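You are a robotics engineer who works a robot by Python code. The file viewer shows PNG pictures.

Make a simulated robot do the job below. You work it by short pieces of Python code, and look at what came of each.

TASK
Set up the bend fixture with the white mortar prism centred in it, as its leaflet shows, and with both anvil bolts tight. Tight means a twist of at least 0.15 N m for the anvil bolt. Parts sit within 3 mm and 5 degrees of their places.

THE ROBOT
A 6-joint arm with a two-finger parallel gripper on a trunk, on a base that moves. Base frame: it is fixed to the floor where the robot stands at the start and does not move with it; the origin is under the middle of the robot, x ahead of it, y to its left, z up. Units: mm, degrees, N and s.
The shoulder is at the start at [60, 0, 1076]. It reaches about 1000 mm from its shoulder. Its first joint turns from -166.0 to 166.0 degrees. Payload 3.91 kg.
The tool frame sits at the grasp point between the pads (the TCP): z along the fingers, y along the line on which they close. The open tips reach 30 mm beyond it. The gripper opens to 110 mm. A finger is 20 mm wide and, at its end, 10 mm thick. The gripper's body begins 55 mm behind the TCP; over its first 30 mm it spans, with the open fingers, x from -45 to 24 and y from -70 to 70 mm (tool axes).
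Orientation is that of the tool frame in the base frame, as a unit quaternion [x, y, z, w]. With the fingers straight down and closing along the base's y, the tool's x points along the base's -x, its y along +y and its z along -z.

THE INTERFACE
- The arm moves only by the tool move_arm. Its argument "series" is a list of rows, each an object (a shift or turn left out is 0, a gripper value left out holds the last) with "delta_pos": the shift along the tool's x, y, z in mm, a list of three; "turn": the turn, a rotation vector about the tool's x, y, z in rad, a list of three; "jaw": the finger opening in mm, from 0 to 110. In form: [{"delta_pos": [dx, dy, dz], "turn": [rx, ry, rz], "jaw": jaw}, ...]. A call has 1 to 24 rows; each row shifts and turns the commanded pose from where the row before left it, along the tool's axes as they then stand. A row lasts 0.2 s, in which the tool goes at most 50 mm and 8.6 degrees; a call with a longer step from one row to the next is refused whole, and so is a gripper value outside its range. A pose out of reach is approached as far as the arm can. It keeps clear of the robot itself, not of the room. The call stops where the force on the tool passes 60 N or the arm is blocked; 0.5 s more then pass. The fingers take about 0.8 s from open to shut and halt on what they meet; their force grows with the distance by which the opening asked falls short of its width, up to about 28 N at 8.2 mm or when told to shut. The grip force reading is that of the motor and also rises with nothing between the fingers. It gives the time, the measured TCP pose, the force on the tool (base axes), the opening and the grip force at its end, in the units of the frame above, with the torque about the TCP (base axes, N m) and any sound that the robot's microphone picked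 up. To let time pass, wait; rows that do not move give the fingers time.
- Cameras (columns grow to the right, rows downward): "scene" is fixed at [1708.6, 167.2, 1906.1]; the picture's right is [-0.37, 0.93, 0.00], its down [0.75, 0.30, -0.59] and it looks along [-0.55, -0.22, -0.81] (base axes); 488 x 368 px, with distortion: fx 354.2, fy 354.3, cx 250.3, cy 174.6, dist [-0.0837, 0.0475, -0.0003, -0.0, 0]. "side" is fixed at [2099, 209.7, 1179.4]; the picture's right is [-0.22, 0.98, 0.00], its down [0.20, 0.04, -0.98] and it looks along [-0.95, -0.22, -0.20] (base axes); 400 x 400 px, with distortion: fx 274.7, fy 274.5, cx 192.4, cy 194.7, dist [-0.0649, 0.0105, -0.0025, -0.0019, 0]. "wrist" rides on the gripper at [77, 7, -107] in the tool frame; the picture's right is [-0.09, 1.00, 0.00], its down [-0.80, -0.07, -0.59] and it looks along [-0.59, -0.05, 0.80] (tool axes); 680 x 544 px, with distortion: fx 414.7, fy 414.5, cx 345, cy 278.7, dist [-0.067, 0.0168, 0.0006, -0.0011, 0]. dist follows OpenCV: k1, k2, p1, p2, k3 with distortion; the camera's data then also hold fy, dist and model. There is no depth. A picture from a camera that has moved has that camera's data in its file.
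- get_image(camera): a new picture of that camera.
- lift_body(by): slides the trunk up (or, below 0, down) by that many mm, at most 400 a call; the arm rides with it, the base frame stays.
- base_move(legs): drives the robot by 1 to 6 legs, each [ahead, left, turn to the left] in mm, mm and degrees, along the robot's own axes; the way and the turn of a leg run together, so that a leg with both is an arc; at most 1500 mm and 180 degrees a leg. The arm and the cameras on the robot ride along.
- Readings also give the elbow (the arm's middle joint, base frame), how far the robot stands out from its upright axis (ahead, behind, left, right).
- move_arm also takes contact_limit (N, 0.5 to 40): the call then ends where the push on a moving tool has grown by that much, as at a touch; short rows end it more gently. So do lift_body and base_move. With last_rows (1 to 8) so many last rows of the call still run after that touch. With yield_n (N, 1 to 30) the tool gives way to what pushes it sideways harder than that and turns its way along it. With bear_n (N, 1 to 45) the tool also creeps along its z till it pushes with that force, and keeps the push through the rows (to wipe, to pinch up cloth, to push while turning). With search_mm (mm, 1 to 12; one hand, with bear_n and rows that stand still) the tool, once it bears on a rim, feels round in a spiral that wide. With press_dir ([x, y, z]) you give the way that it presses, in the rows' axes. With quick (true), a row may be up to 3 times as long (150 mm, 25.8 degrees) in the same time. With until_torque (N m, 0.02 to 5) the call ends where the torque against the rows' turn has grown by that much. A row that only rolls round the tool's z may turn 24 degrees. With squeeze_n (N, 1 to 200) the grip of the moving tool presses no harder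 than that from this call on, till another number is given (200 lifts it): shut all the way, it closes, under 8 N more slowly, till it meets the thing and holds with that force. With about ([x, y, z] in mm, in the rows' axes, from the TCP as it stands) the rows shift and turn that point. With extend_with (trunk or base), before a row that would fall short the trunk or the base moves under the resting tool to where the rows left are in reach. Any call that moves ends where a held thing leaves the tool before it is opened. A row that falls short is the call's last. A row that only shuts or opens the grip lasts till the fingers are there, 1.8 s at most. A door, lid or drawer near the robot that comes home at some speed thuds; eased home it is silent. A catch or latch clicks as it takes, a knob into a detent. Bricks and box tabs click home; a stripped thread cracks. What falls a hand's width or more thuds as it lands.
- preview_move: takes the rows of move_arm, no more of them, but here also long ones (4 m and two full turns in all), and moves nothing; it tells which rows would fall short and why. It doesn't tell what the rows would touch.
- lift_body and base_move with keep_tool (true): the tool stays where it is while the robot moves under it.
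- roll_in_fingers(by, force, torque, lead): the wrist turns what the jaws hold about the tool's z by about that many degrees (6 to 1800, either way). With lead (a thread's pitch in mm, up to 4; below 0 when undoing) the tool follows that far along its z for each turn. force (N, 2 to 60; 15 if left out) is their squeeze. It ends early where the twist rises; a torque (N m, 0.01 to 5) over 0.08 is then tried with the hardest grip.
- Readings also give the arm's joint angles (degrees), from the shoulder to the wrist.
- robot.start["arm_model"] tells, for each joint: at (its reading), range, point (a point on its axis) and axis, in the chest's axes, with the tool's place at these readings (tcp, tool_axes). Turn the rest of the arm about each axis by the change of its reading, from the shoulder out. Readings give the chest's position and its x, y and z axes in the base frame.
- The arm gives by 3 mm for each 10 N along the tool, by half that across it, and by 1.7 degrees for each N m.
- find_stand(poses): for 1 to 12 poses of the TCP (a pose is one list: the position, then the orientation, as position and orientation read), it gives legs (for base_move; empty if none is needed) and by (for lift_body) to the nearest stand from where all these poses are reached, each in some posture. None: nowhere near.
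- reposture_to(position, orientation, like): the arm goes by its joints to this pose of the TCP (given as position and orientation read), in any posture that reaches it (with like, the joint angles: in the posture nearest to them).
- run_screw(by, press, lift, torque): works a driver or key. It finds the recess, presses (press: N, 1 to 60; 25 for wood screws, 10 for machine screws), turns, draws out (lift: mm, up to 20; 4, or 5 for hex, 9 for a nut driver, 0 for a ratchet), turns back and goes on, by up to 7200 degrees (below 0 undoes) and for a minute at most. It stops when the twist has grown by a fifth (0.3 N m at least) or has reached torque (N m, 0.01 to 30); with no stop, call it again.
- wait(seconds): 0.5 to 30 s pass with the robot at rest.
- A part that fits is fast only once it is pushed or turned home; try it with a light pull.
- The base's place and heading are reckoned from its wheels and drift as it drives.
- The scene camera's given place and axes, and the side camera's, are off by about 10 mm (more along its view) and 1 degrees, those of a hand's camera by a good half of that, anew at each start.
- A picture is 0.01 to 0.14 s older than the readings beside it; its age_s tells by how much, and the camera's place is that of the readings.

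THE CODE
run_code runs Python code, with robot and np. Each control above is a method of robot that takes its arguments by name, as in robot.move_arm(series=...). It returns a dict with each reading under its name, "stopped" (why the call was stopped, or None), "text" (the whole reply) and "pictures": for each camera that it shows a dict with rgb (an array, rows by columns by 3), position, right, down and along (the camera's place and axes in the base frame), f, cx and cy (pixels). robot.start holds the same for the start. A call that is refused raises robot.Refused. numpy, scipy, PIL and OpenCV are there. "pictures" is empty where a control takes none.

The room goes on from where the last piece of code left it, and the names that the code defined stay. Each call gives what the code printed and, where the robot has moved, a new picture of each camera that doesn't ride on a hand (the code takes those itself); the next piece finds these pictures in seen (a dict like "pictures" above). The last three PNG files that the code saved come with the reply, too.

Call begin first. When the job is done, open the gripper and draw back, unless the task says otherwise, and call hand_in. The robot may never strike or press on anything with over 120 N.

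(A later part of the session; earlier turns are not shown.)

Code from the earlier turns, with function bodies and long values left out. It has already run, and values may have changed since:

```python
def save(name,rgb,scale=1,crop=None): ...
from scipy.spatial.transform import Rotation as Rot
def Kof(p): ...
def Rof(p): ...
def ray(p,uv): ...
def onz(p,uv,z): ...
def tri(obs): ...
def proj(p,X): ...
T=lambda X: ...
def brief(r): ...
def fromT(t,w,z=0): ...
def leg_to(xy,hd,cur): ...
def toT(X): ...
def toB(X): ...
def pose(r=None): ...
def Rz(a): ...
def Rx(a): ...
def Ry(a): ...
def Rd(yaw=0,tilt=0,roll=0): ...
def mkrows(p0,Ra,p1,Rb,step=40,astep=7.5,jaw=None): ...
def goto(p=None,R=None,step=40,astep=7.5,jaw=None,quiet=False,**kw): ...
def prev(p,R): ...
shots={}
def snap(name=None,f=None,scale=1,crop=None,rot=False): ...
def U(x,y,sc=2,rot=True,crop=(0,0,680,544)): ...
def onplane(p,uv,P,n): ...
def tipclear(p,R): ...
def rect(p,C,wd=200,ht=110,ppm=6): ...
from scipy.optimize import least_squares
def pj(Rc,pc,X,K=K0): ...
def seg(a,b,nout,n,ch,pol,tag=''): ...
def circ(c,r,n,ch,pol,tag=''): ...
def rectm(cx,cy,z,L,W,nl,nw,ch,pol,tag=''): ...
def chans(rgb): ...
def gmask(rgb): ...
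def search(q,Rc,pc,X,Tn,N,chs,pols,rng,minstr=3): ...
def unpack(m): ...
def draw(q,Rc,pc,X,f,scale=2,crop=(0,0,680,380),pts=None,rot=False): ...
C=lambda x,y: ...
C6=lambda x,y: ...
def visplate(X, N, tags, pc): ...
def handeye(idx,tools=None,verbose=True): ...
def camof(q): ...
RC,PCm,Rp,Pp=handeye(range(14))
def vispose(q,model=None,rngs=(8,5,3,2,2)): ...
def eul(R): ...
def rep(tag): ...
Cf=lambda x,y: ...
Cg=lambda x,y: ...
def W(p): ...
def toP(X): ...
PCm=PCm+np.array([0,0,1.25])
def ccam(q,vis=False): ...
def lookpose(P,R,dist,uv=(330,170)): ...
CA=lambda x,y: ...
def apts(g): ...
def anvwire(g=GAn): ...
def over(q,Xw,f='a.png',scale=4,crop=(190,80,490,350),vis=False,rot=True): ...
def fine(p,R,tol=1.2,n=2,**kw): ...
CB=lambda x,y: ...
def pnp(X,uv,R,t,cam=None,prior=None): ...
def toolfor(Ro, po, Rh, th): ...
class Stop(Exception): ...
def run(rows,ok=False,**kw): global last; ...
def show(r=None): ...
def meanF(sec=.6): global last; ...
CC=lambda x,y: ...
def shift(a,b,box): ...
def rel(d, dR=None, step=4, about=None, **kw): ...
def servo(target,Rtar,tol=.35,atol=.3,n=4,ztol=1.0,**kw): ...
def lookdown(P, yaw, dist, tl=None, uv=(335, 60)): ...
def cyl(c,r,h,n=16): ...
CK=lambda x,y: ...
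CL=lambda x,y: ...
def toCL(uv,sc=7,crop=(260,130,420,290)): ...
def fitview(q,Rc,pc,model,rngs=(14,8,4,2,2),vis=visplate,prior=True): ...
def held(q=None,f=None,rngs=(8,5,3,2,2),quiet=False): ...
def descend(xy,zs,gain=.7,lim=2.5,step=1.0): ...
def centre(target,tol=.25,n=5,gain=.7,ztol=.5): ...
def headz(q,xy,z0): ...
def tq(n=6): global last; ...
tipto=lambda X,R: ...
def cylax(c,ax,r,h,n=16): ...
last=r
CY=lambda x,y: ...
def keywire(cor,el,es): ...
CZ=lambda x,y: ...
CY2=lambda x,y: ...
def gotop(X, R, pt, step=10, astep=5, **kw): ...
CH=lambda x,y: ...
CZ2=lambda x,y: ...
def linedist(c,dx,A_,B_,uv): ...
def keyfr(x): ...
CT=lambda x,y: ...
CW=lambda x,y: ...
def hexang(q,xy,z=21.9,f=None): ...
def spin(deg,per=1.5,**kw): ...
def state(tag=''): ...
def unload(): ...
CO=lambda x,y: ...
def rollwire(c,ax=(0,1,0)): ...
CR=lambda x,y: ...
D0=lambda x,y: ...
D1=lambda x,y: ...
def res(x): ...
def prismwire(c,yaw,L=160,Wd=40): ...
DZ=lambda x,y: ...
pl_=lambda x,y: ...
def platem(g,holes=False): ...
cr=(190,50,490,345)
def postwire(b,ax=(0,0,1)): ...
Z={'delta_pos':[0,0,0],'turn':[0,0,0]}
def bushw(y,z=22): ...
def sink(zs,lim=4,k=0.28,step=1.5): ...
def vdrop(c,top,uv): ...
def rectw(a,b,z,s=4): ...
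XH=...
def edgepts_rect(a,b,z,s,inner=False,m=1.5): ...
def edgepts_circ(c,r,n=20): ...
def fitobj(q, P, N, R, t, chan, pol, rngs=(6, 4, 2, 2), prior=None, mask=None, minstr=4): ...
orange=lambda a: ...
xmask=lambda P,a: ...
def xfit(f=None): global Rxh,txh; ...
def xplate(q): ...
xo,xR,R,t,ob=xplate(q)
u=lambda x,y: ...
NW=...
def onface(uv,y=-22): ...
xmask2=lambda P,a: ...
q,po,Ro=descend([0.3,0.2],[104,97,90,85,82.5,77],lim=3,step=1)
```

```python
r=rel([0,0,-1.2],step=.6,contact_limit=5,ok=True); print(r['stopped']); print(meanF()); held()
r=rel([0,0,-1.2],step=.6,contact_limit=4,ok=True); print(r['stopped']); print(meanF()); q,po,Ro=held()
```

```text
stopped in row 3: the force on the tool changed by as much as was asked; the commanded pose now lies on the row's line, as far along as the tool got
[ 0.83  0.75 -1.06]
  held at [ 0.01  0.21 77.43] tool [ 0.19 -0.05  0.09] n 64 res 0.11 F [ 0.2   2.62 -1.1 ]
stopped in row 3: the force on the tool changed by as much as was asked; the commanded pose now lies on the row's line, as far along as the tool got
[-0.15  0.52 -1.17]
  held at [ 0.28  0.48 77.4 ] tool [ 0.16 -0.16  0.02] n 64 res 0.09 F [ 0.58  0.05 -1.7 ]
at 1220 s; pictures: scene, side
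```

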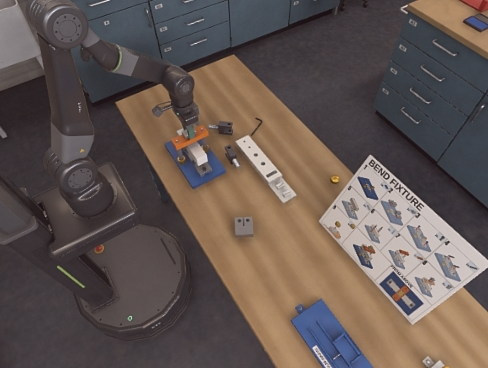

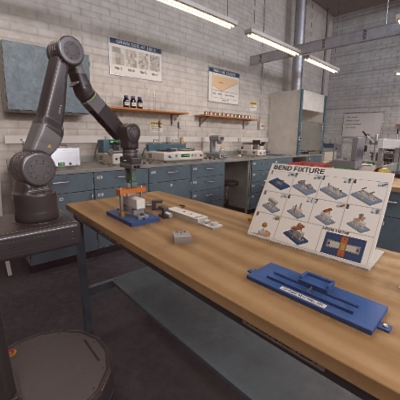

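```python
run([dict(Z,jaw=33)]); run([dict(Z,jaw=50)]); show()
rel([0,0,45],step=6,contact_limit=4); run([dict(Z,jaw=110)])
q=snap('N8'); vispose(q); NWp=np.array([W(p) for p in NW+[0.3,0.3,141]]); over(q,NWp,'a.png',4,cr,vis=True)
goto(W([20,0,230]),Rd(40,0))
R=Rd(91.4,38); p=lookpose(W([0,0,105]),R,250,(330,190)); print(toP(p)); prev(p,R)
```

```text
t 1221.6 P [ 529.34 -486.67  996.4 ] ytr [ 1.45 -0.19 -0.18] F [-0.8  -0.09  0.2 ] Tq [ 0.03 -0.   -0.04] gap 49.8 grip 0.0 J7 11.5
   >> ['mean force: [-0.11, 0.27, 0.03]']
t 1226.3 P [ 549.92 -487.83 1072.6 ] ytr [40.7   0.23  0.1 ] F [-0.4   0.21  0.5 ] Tq [ 0.01  0.03 -0.02] gap 110.3 grip 0.0 J7 -31.0
[ 94.11  -3.34 185.08]
every row is in reach
at 1226 s; pictures: scene, side, a.png
```

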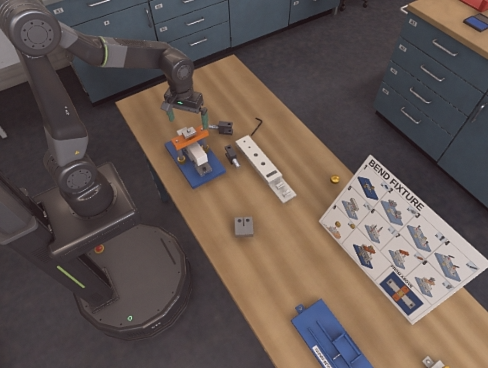

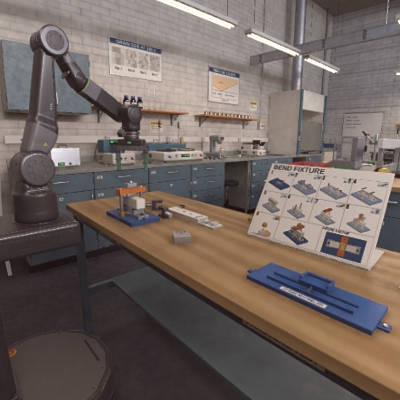

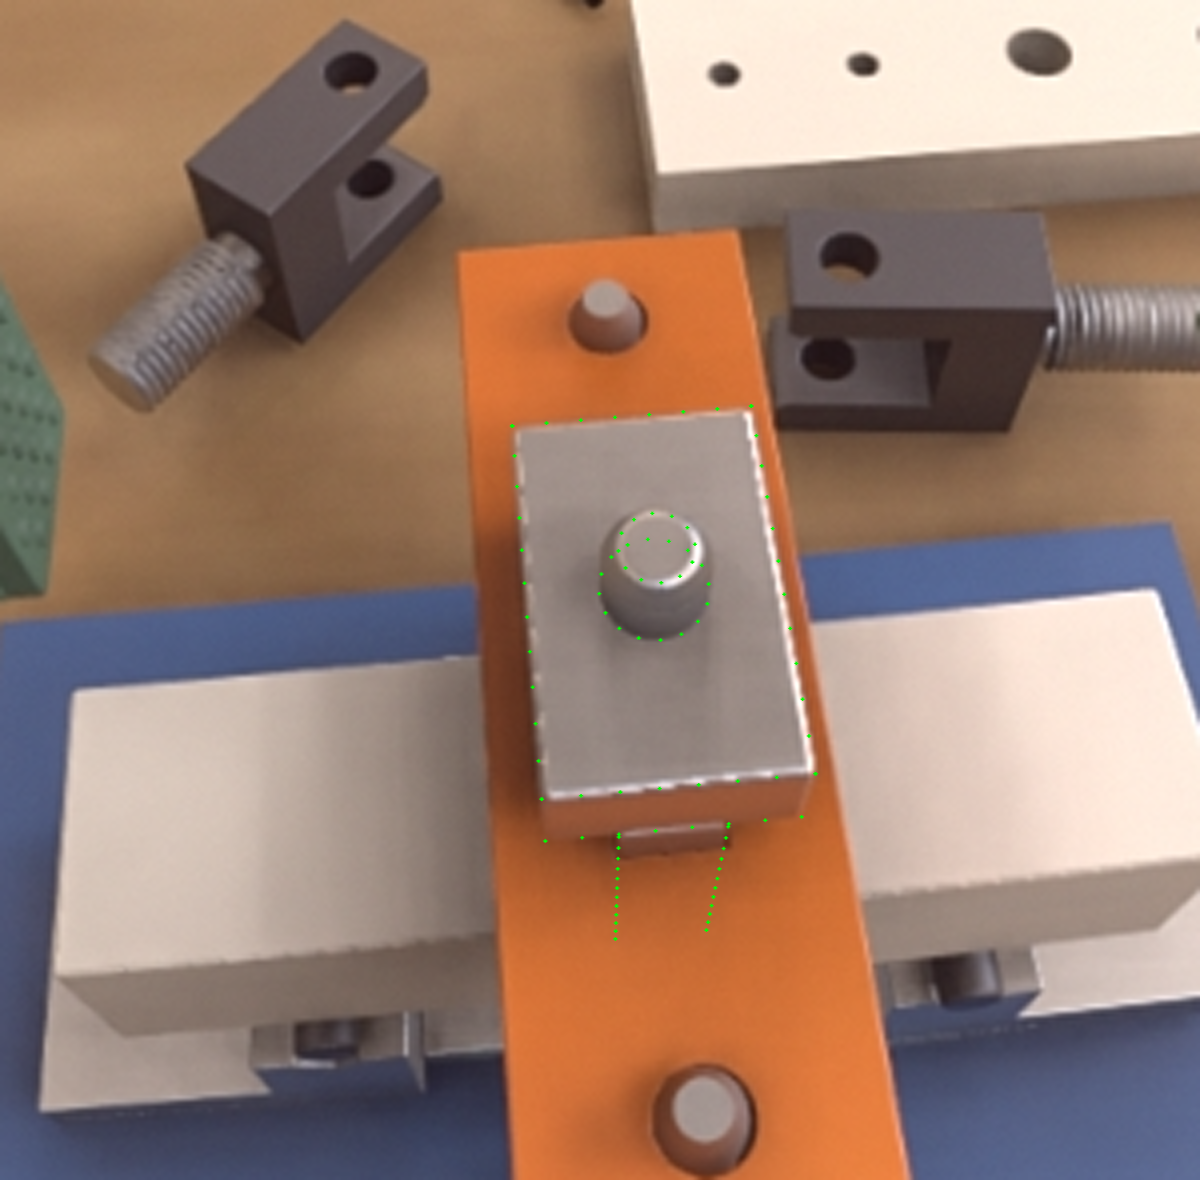

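```python
goto(W([70,0,230]),Rd(91.4,10)); goto(W([125,-3,175]),Rd(91.4,42),step=15)
q=snap('N9'); vispose(q); print(q['fit'][4].sum(),q['fit'][5]); over(q,NWp,'a.png',4,cr,vis=True)
```

```text
t 1228.1 P [ 598.93 -483.23 1069.3 ] ytr [91.29  9.9  -0.15] F [ 0.61 -0.67 -0.7 ] Tq [ 0.04  0.   -0.04] gap 110.3 grip 0.0 J7 -99.4
t 1229.8 P [ 654.52 -486.7  1015.5 ] ytr [91.15 42.18  0.17] F [-0.35  0.49 -0.7 ] Tq [-0.03  0.02  0.  ] gap 110.3 grip 0.1 J7 -132.2
76 0.09274863068004965
at 1230 s; pictures: scene, side, a.png
```

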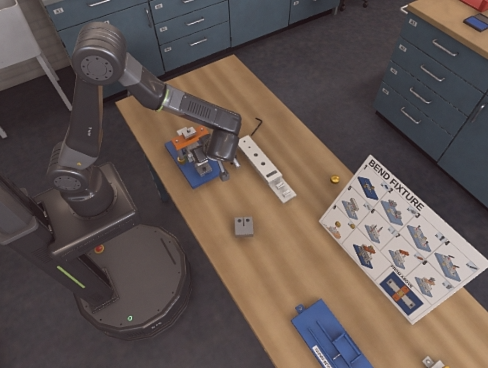

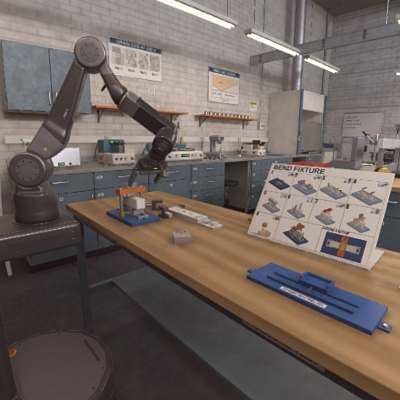

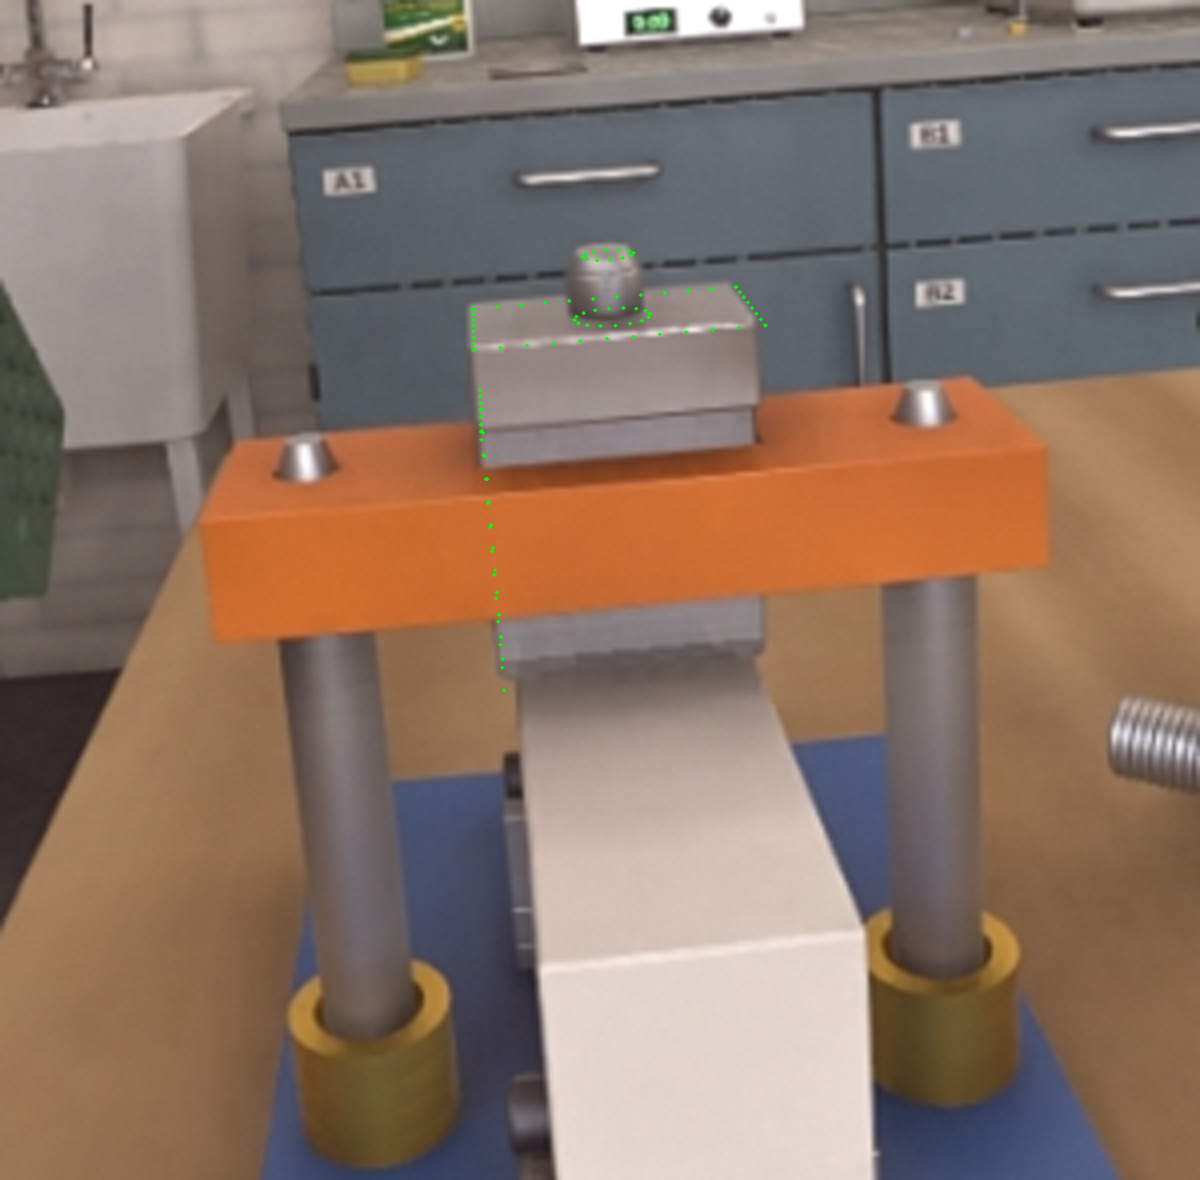

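```python
x,e=tri([(ccam(shots['N8'],True),u(658,549)),(ccam(shots['N9'],True),u(604,250))]); PIN=toP(x); print(PIN,e)
goto(W([140,0,220]),Rd(91.4,15)); goto([720,-380,1040],Rd(20,5))
CP=np.array([883.5,-91.7,830])
for t in (0,6,10,14,18,22):
    R=Rd(-23,t); print(t); prev(CP+[0,0,3]-R@[0,0,22],R)
```

```text
[  0.39  -0.25 151.76] [0.05058899391688772, 0.05058899391688578]
t 1231.6 P [ 667.18 -485.44 1059.6 ] ytr [91.26 14.91  0.22] F [-0.15 -0.48  0.5 ] Tq [-0.01 -0.01 -0.01] gap 110.3 grip 0.2 J7 -112.8
t 1234.1 P [ 721.34 -379.47 1043.6 ] ytr [19.79  5.03 -0.33] F [-0.22 -0.04  0.4 ] Tq [-0.01  0.    0.01] gap 110.3 grip 0.1 J7 -33.9
0
would fall short: row 3 (row 3: joint 3 at its end (1 is at the shoulder); short by 63.0 mm and 7.0 degrees; no clear posture reaches the last pose from here; it does with the base 200.0 mm ahead and 0.0 to the left; with extend_with the robot looks for a place from which the rows are in reach)
6
would fall short: row 3 (row 3: joint 3 at its end (1 is at the shoulder); short by 39.0 mm and 4.0 degrees; no clear posture reaches the last pose from here; it does with the base 100.0 mm ahead and 0.0 to the left; it does with the tool turned by [26.0, 16.0, 0.0] degrees about the base axes; with extend_with the robot looks for a place from which the rows are in reach)
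10
would fall short: row 3 (row 3: joint 3 at its end (1 is at the shoulder); short by 21.0 mm and 2.0 degrees; no clear posture reaches the last pose from here; it does with the base 100.0 mm ahead and 0.0 to the left; it does with the tool turned by [26.0, 16.0, 0.0] degrees about the base axes; with extend_with the robot looks for a place from which the rows are in reach)
14
every row is in reach
18
every row is in reach
22
every row is in reach
at 1234 s; pictures: scene, side
```

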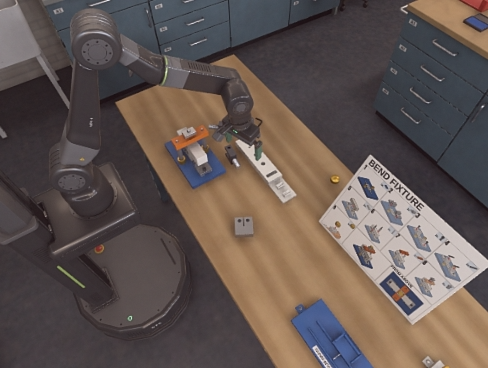

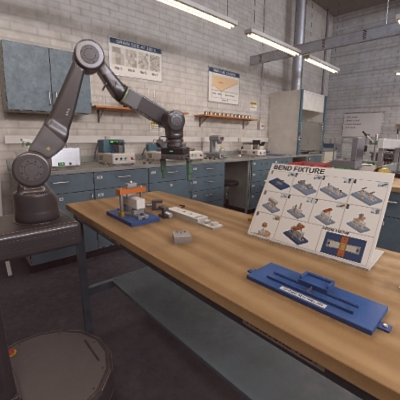

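```python
R=Rd(-55,30); p=lookpose(CP,R,215,(330,190)); print(p); prev(p,R)
goto([790,-230,990],Rd(-35,20),jaw=70); goto(p,R,step=20)
q=snap('K0','a.png',4,cr,rot=True)
R=Rd(-18,21); p=CP-R@[0,0,75]; print(p); prev(p,R); goto(p,R,step=15)
q=snap('K1','b.png',4,cr,rot=True)
```

```text
[ 838.86 -121.61  901.96]
every row is in reach
t 1236.2 P [ 788.21 -226.91  988.1 ] ytr [-35.12  19.91   0.06] F [-0.01 -0.5  -0.2 ] Tq [ 0.01  0.03 -0.02] gap 70.0 grip 0.0 J7 28.4
t 1238.2 P [ 837.79 -122.29  902.7 ] ytr [-55.22  30.07   0.38] F [-0.04 -0.28  0.4 ] Tq [-0.02  0.02 -0.01] gap 70.0 grip 0.1 J7 59.6
[ 875.19 -117.26  900.02]
every row is in reach
t 1239.7 P [ 875.73 -118.78  900.9 ] ytr [-17.18  20.76  -0.32] F [-0.62  1.03 -0.1 ] Tq [-0.01  0.01 -0.03] gap 70.0 grip 0.1 J7 -1.6
at 1240 s; pictures: scene, side, a.png, b.png
```

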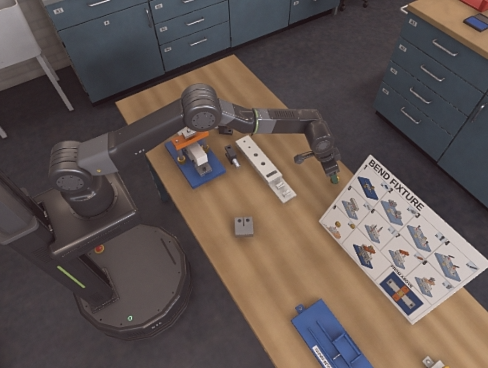

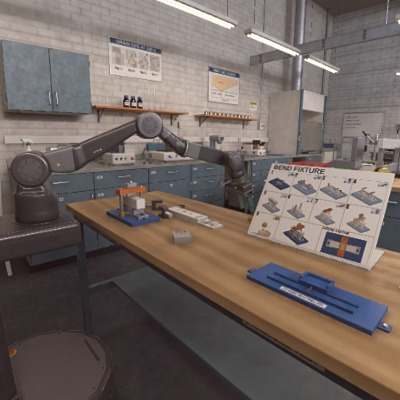

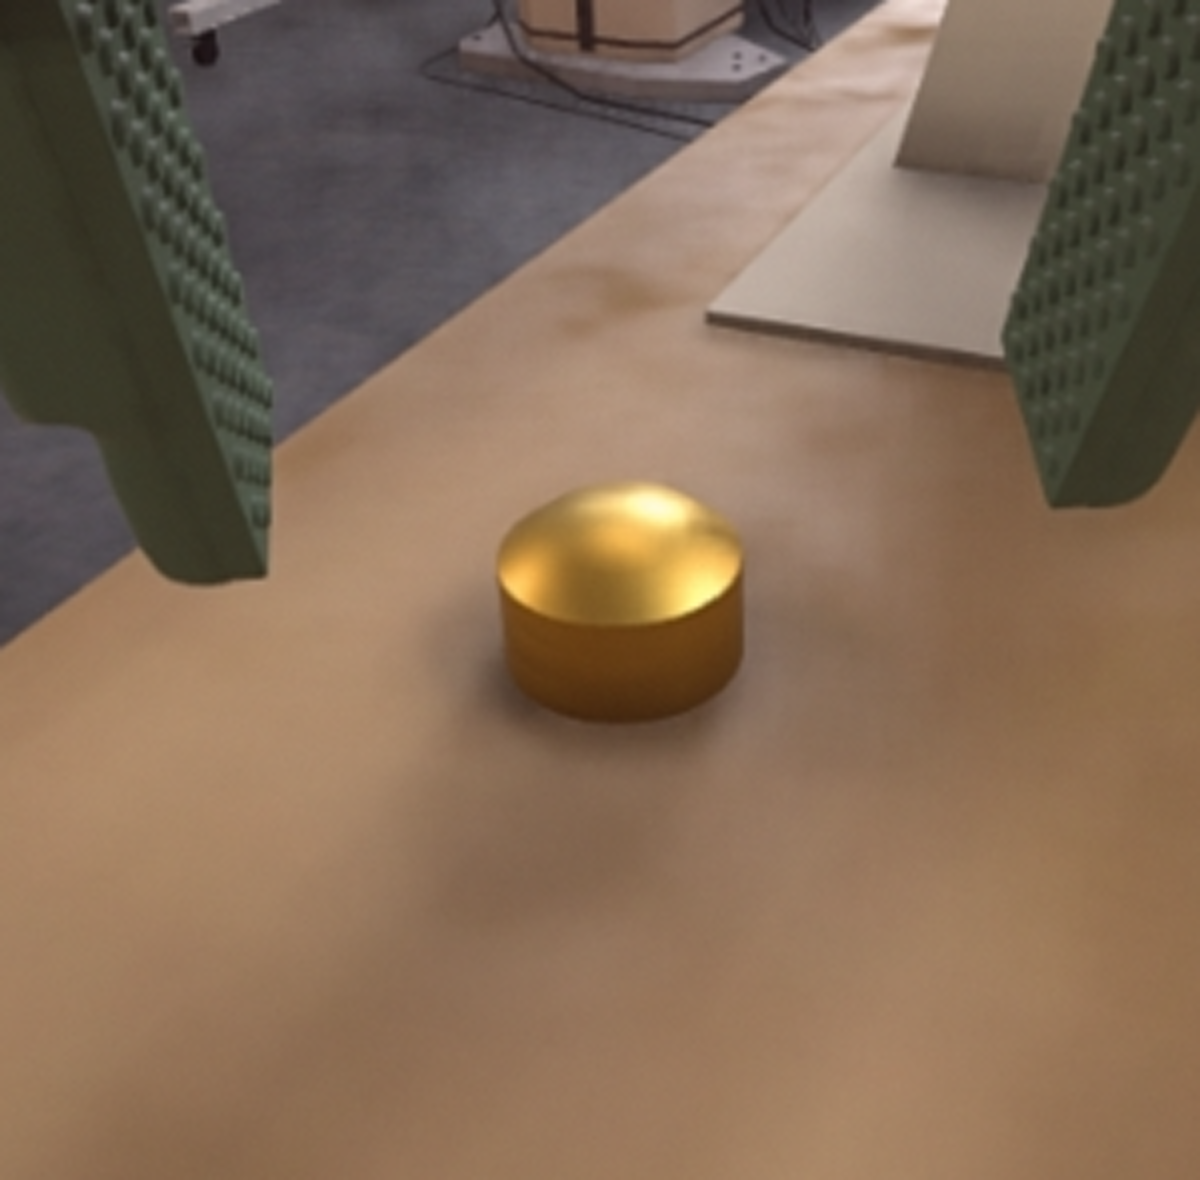

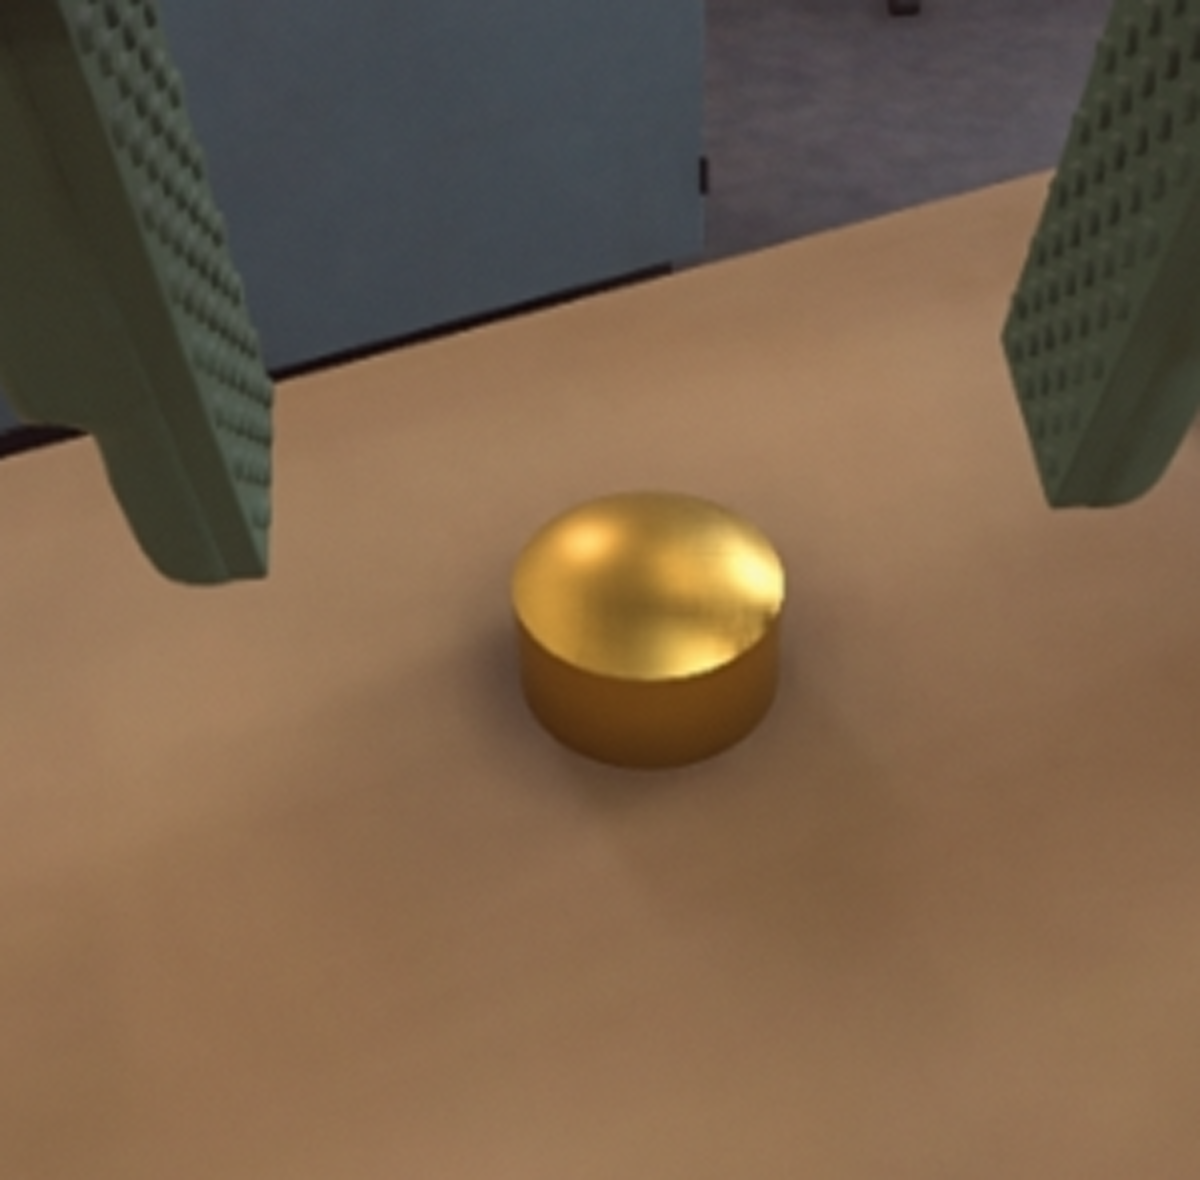

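```python
obsK={'K0':([(497,570),(520,603),(560,621),(620,626),(680,618),(725,593),(744,555)],[(512,678),(560,711),(620,721),(690,708),(735,678)]),
'K1':([(513,592),(540,644),(590,672),(650,681),(715,669),(765,635),(785,585)],[(527,700),(570,747),(645,769),(720,751),(770,708)])}
def res(x):
    out=[]
    for k,(a,b) in obsK.items():
        c=ccam(shots[k])
        for pts,z in ((a,x[2]+x[4]),(b,x[2])):
            for p in pts: out.append(np.linalg.norm(onz(c,u(*p),z)[:2]-x[:2])-x[3])
    return np.array(out)
s=least_squares(res,[883.5,-91.7,821,15,13]); print(s.x,np.round(s.fun,2))
KC=s.x[:3].copy(); kr,kh=s.x[3:]
KW=np.vstack([cyl((0,0,0),kr,[0,kh],36),[[0,0,kh+5]]])
over(shots['K0'],KW+KC,'a.png',4,cr); over(shots['K1'],KW+KC,'b.png',4,cr)
```

```text
[887.27 -87.43 821.94  16.3   14.13] [ 0.22  0.13 -0.1  -0.64 -0.32 -0.54 -0.87  0.32 -0.11 -0.33 -0.51 -0.5  -0.39  0.24  0.51  0.63  0.61  0.32 -0.16 -0.26  0.39  0.88  0.39  0.11]
at 1240 s; pictures: a.png, b.png
```

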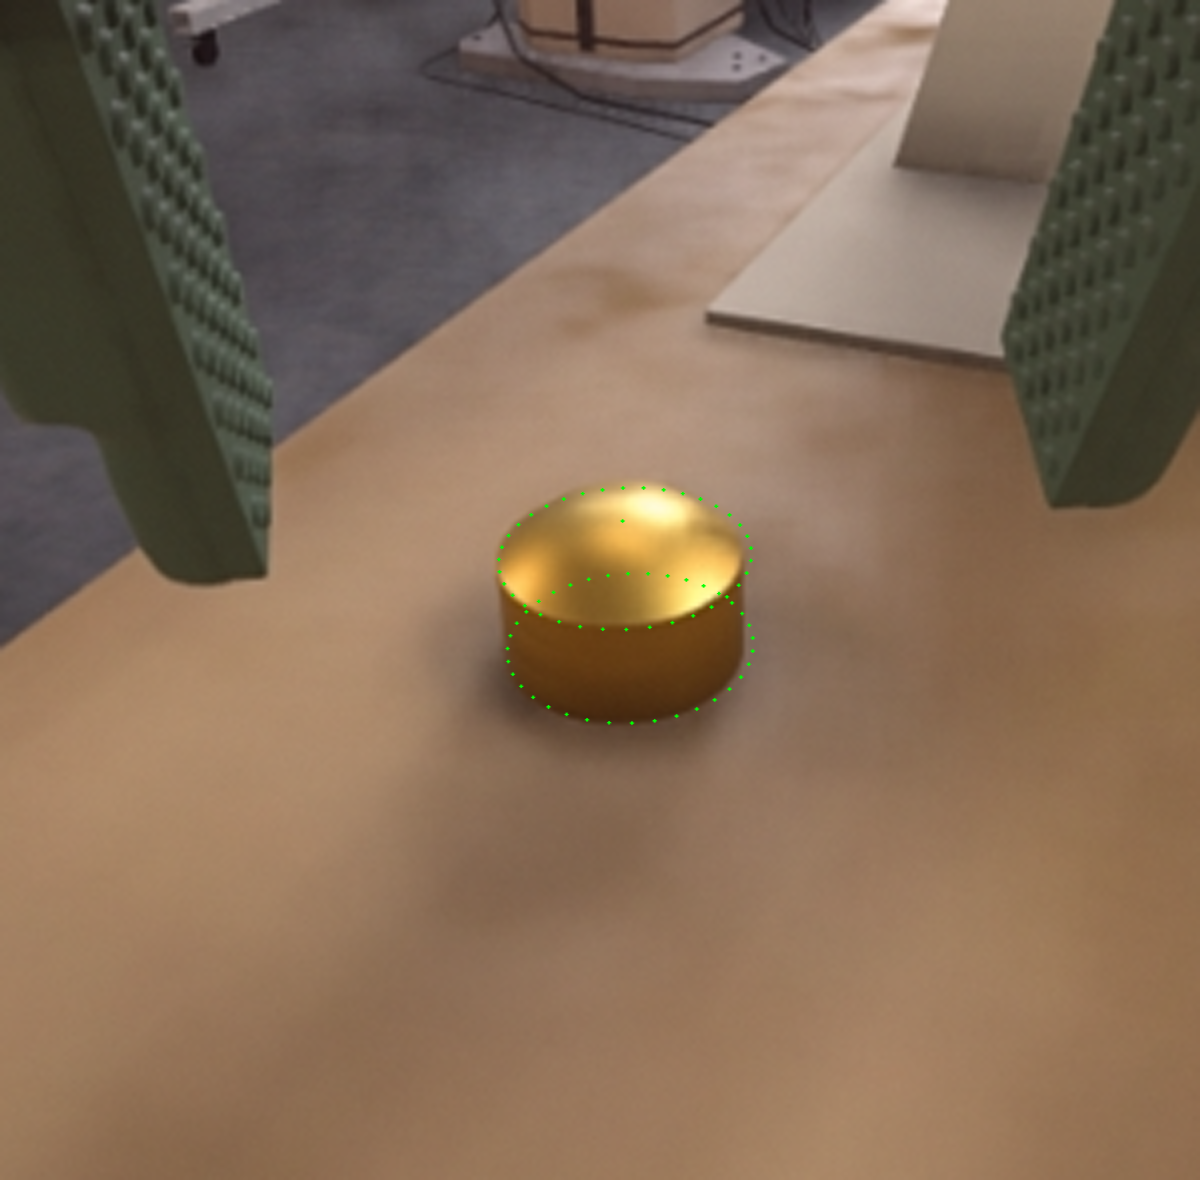

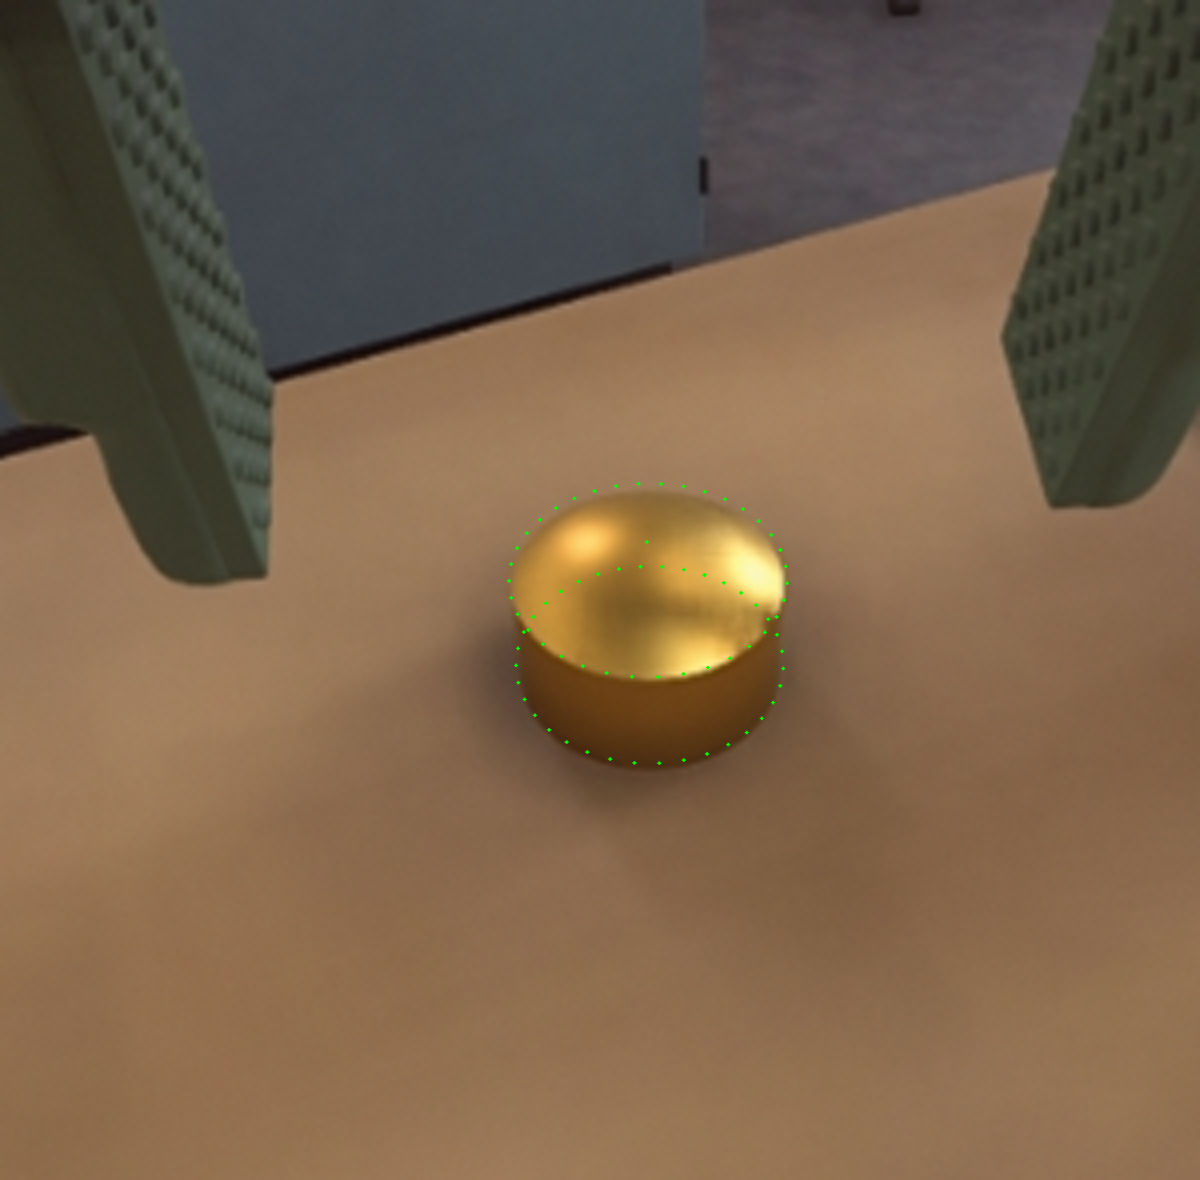

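```python
KC=np.array([887.0,-87.8,821.7]); RK=Rd(-22,18); thK=np.array([4.1,0,33.5])
pK=KC-RK@thK; print(pK); prev(pK,RK)
goto(pK+[0,0,20],RK,jaw=52,step=8,contact_limit=4)
q=snap('K2'); KW=np.vstack([cyl((0,0,0),16,[0,14],36)]); over(q,KW+KC,'a.png',4,cr); print(last['joint_angles'] if 'joint_angles' in last else '')
```

```text
[884.58 -93.78 854.83]
every row is in reach
t 1241.6 P [884.98 -91.97 874.3 ] ytr [-22.63  17.75   0.58] F [0.32 0.23 0.1 ] Tq [-0.02 -0.01  0.  ] gap 52.0 grip 0.0 J7 4.2
at 1242 s; pictures: scene, side, a.png
```

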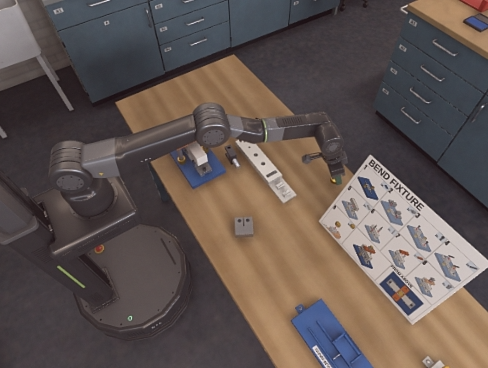

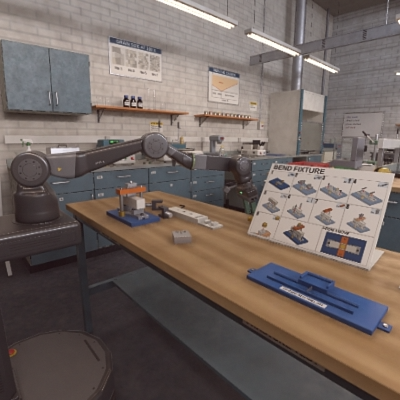

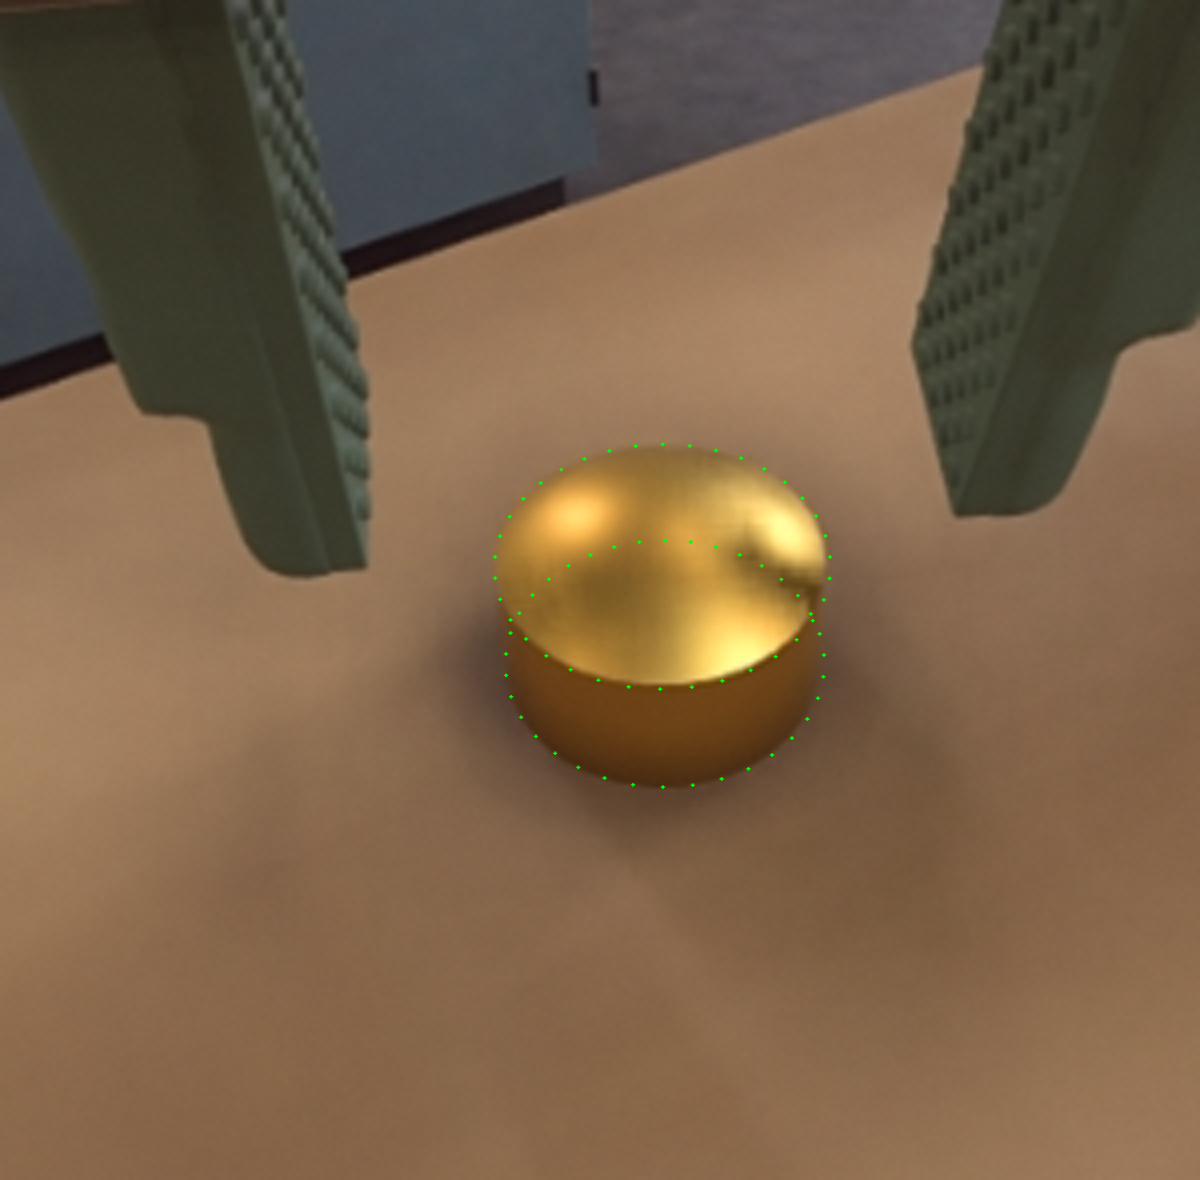

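```python
goto(pK+[0,0,6],RK,step=3,contact_limit=3)
r=goto(pK,RK,step=1.2,contact_limit=2.5,ok=True)
q=snap('K3'); over(q,KW+KC,'a.png',4,cr); print(meanF())
tp,tR=pose(); print(tR.T@(KC-tp))
draw(q,RC,PCm,KW@RK+thK,'b.png',4,cr,rot=True)
```

```text
t 1243.1 P [885.   -94.91 860.5 ] ytr [-21.9   18.19  -0.08] F [-0.31 -0.59 -0.2 ] Tq [ 0.05 -0.03  0.  ] gap 52.0 grip 0.0 J7 3.7
t 1244.5 P [884.51 -93.54 853.2 ] ytr [-21.9   18.19  -0.08] F [ 0.87  0.51 -0.9 ] Tq [ 0.01 -0.02 -0.02] gap 52.0 grip 0.0 J7 3.8
[-0.03  0.04  0.  ]
[ 3.92 -0.12 31.97]
at 1245 s; pictures: scene, side, a.png, b.png
```

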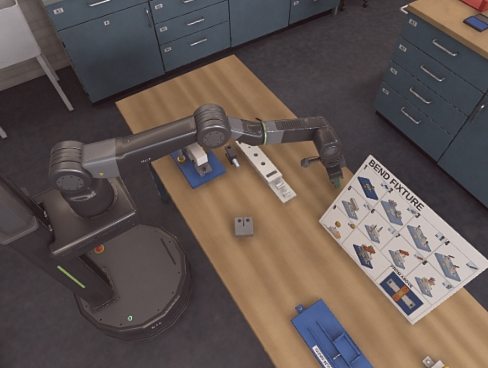

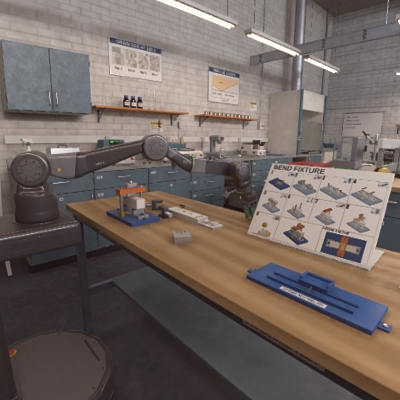

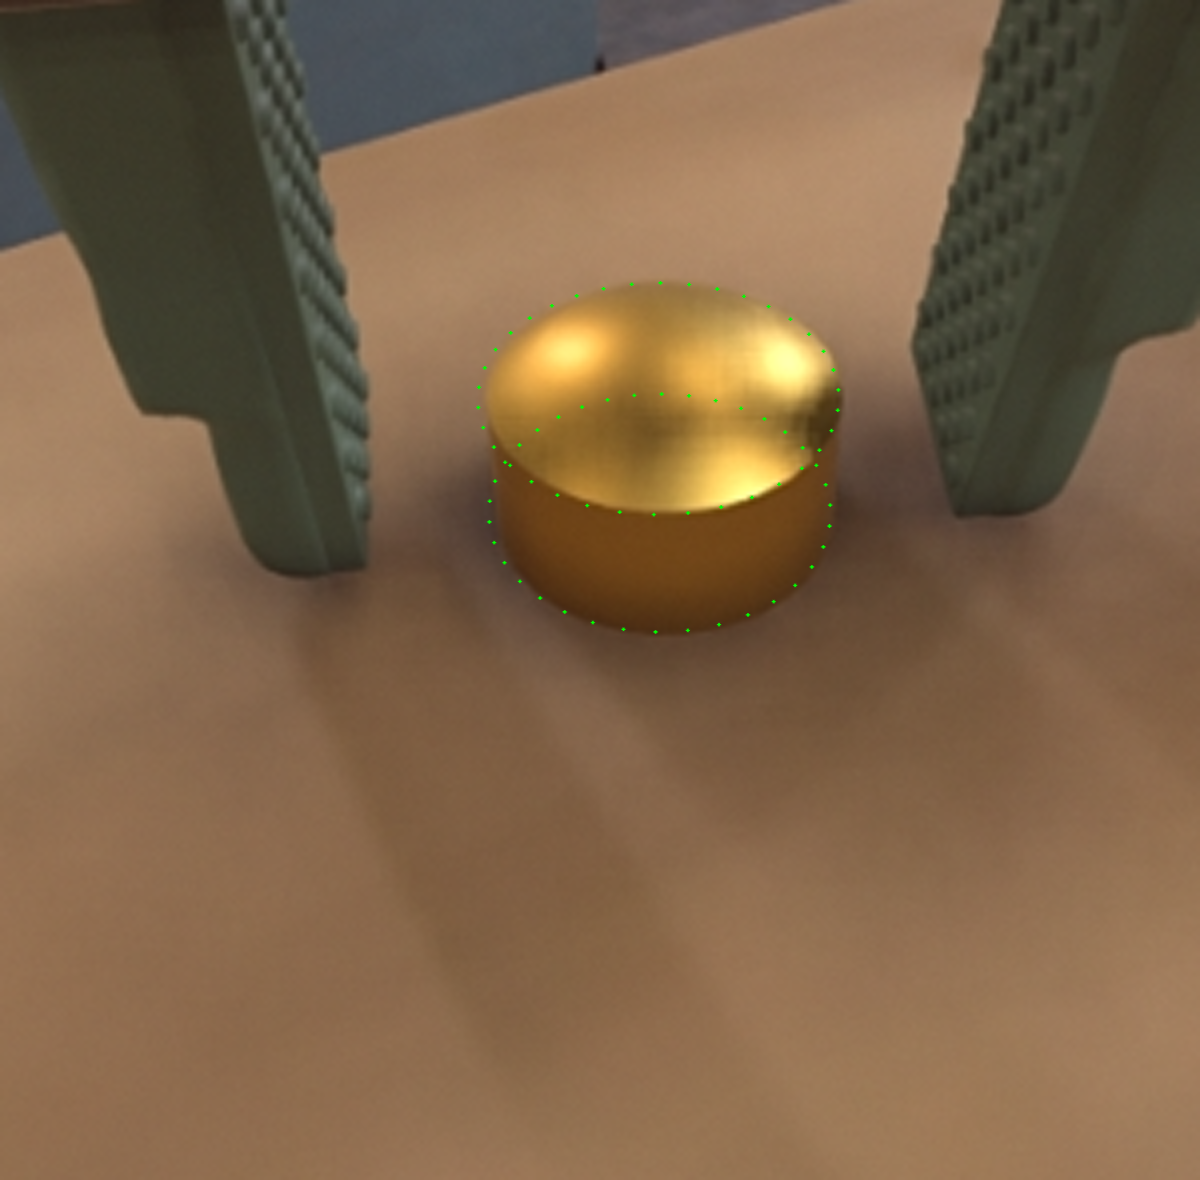

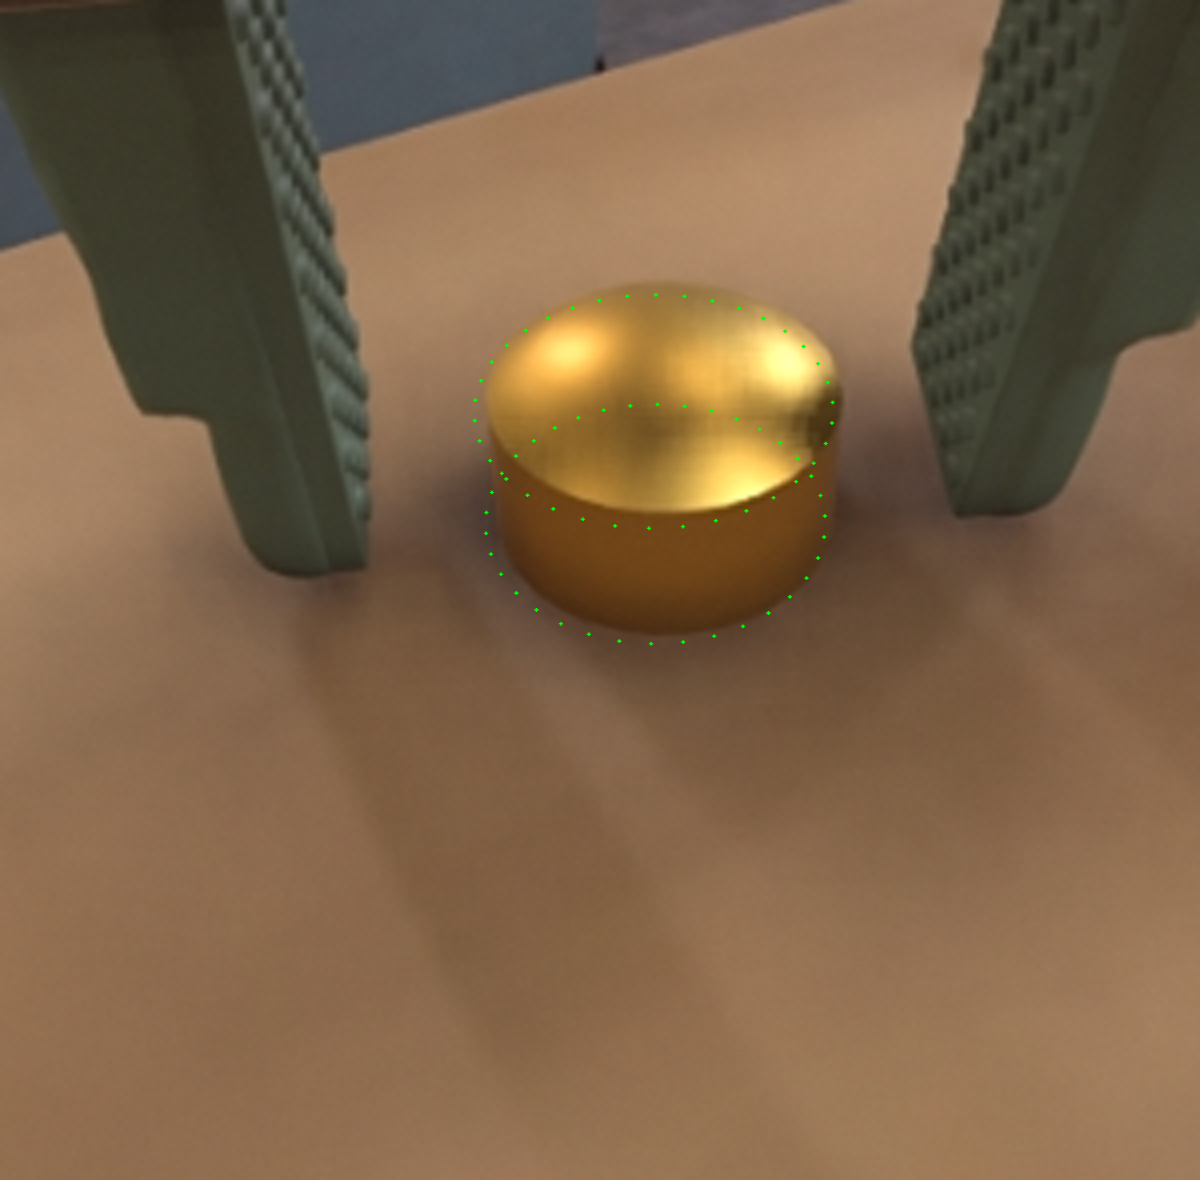

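```python
r=run([dict(Z,jaw=38)]); print(meanF())
r=run([dict(Z,jaw=0)],squeeze_n=6); show(); print(meanF())
r=run([dict(Z,jaw=0),Z,Z],squeeze_n=200); show(); print(meanF())
q=snap('K4','a.png',6,(240,130,440,320),rot=True); pg,Rg=pose()
r=rel([0,0,8],step=2,contact_limit=8); show(); print(meanF())
robot.wait(seconds=1.5)
q=snap('K5','b.png',6,(240,130,440,320),rot=True)
```

```text
[-0.07  0.03 -0.32]
t 1247.7 P [884.66 -93.07 853.3 ] ytr [-22.02  18.28  -0.01] F [-0.23 -0.54  0.1 ] Tq [-0.03  0.    0.02] gap 31.6 grip 7.0 J7 3.9
   >> ['mean force: [-0.06, -0.17, 0.01]']
[ 0.14 -0.05  0.11]
t 1249.2 P [884.88 -93.03 852.9 ] ytr [-21.91  18.29  -0.03] F [-0.08 -0.06  0.4 ] Tq [ 0.03 -0.03  0.02] gap 31.2 grip 26.8 J7 3.8
   >> ['mean force: [-0.3, 0.0, 0.1]']
[0.42 0.28 0.12]
t 1250.9 P [884.18 -94.28 861.9 ] ytr [-21.85  18.18  -0.09] F [ 0.1  0.2 -0.6] Tq [-0.02  0.01  0.03] gap 31.2 grip 26.6 J7 3.8
[ 0.3   0.11 -1.27]
at 1253 s; pictures: scene, side, a.png, b.png
```

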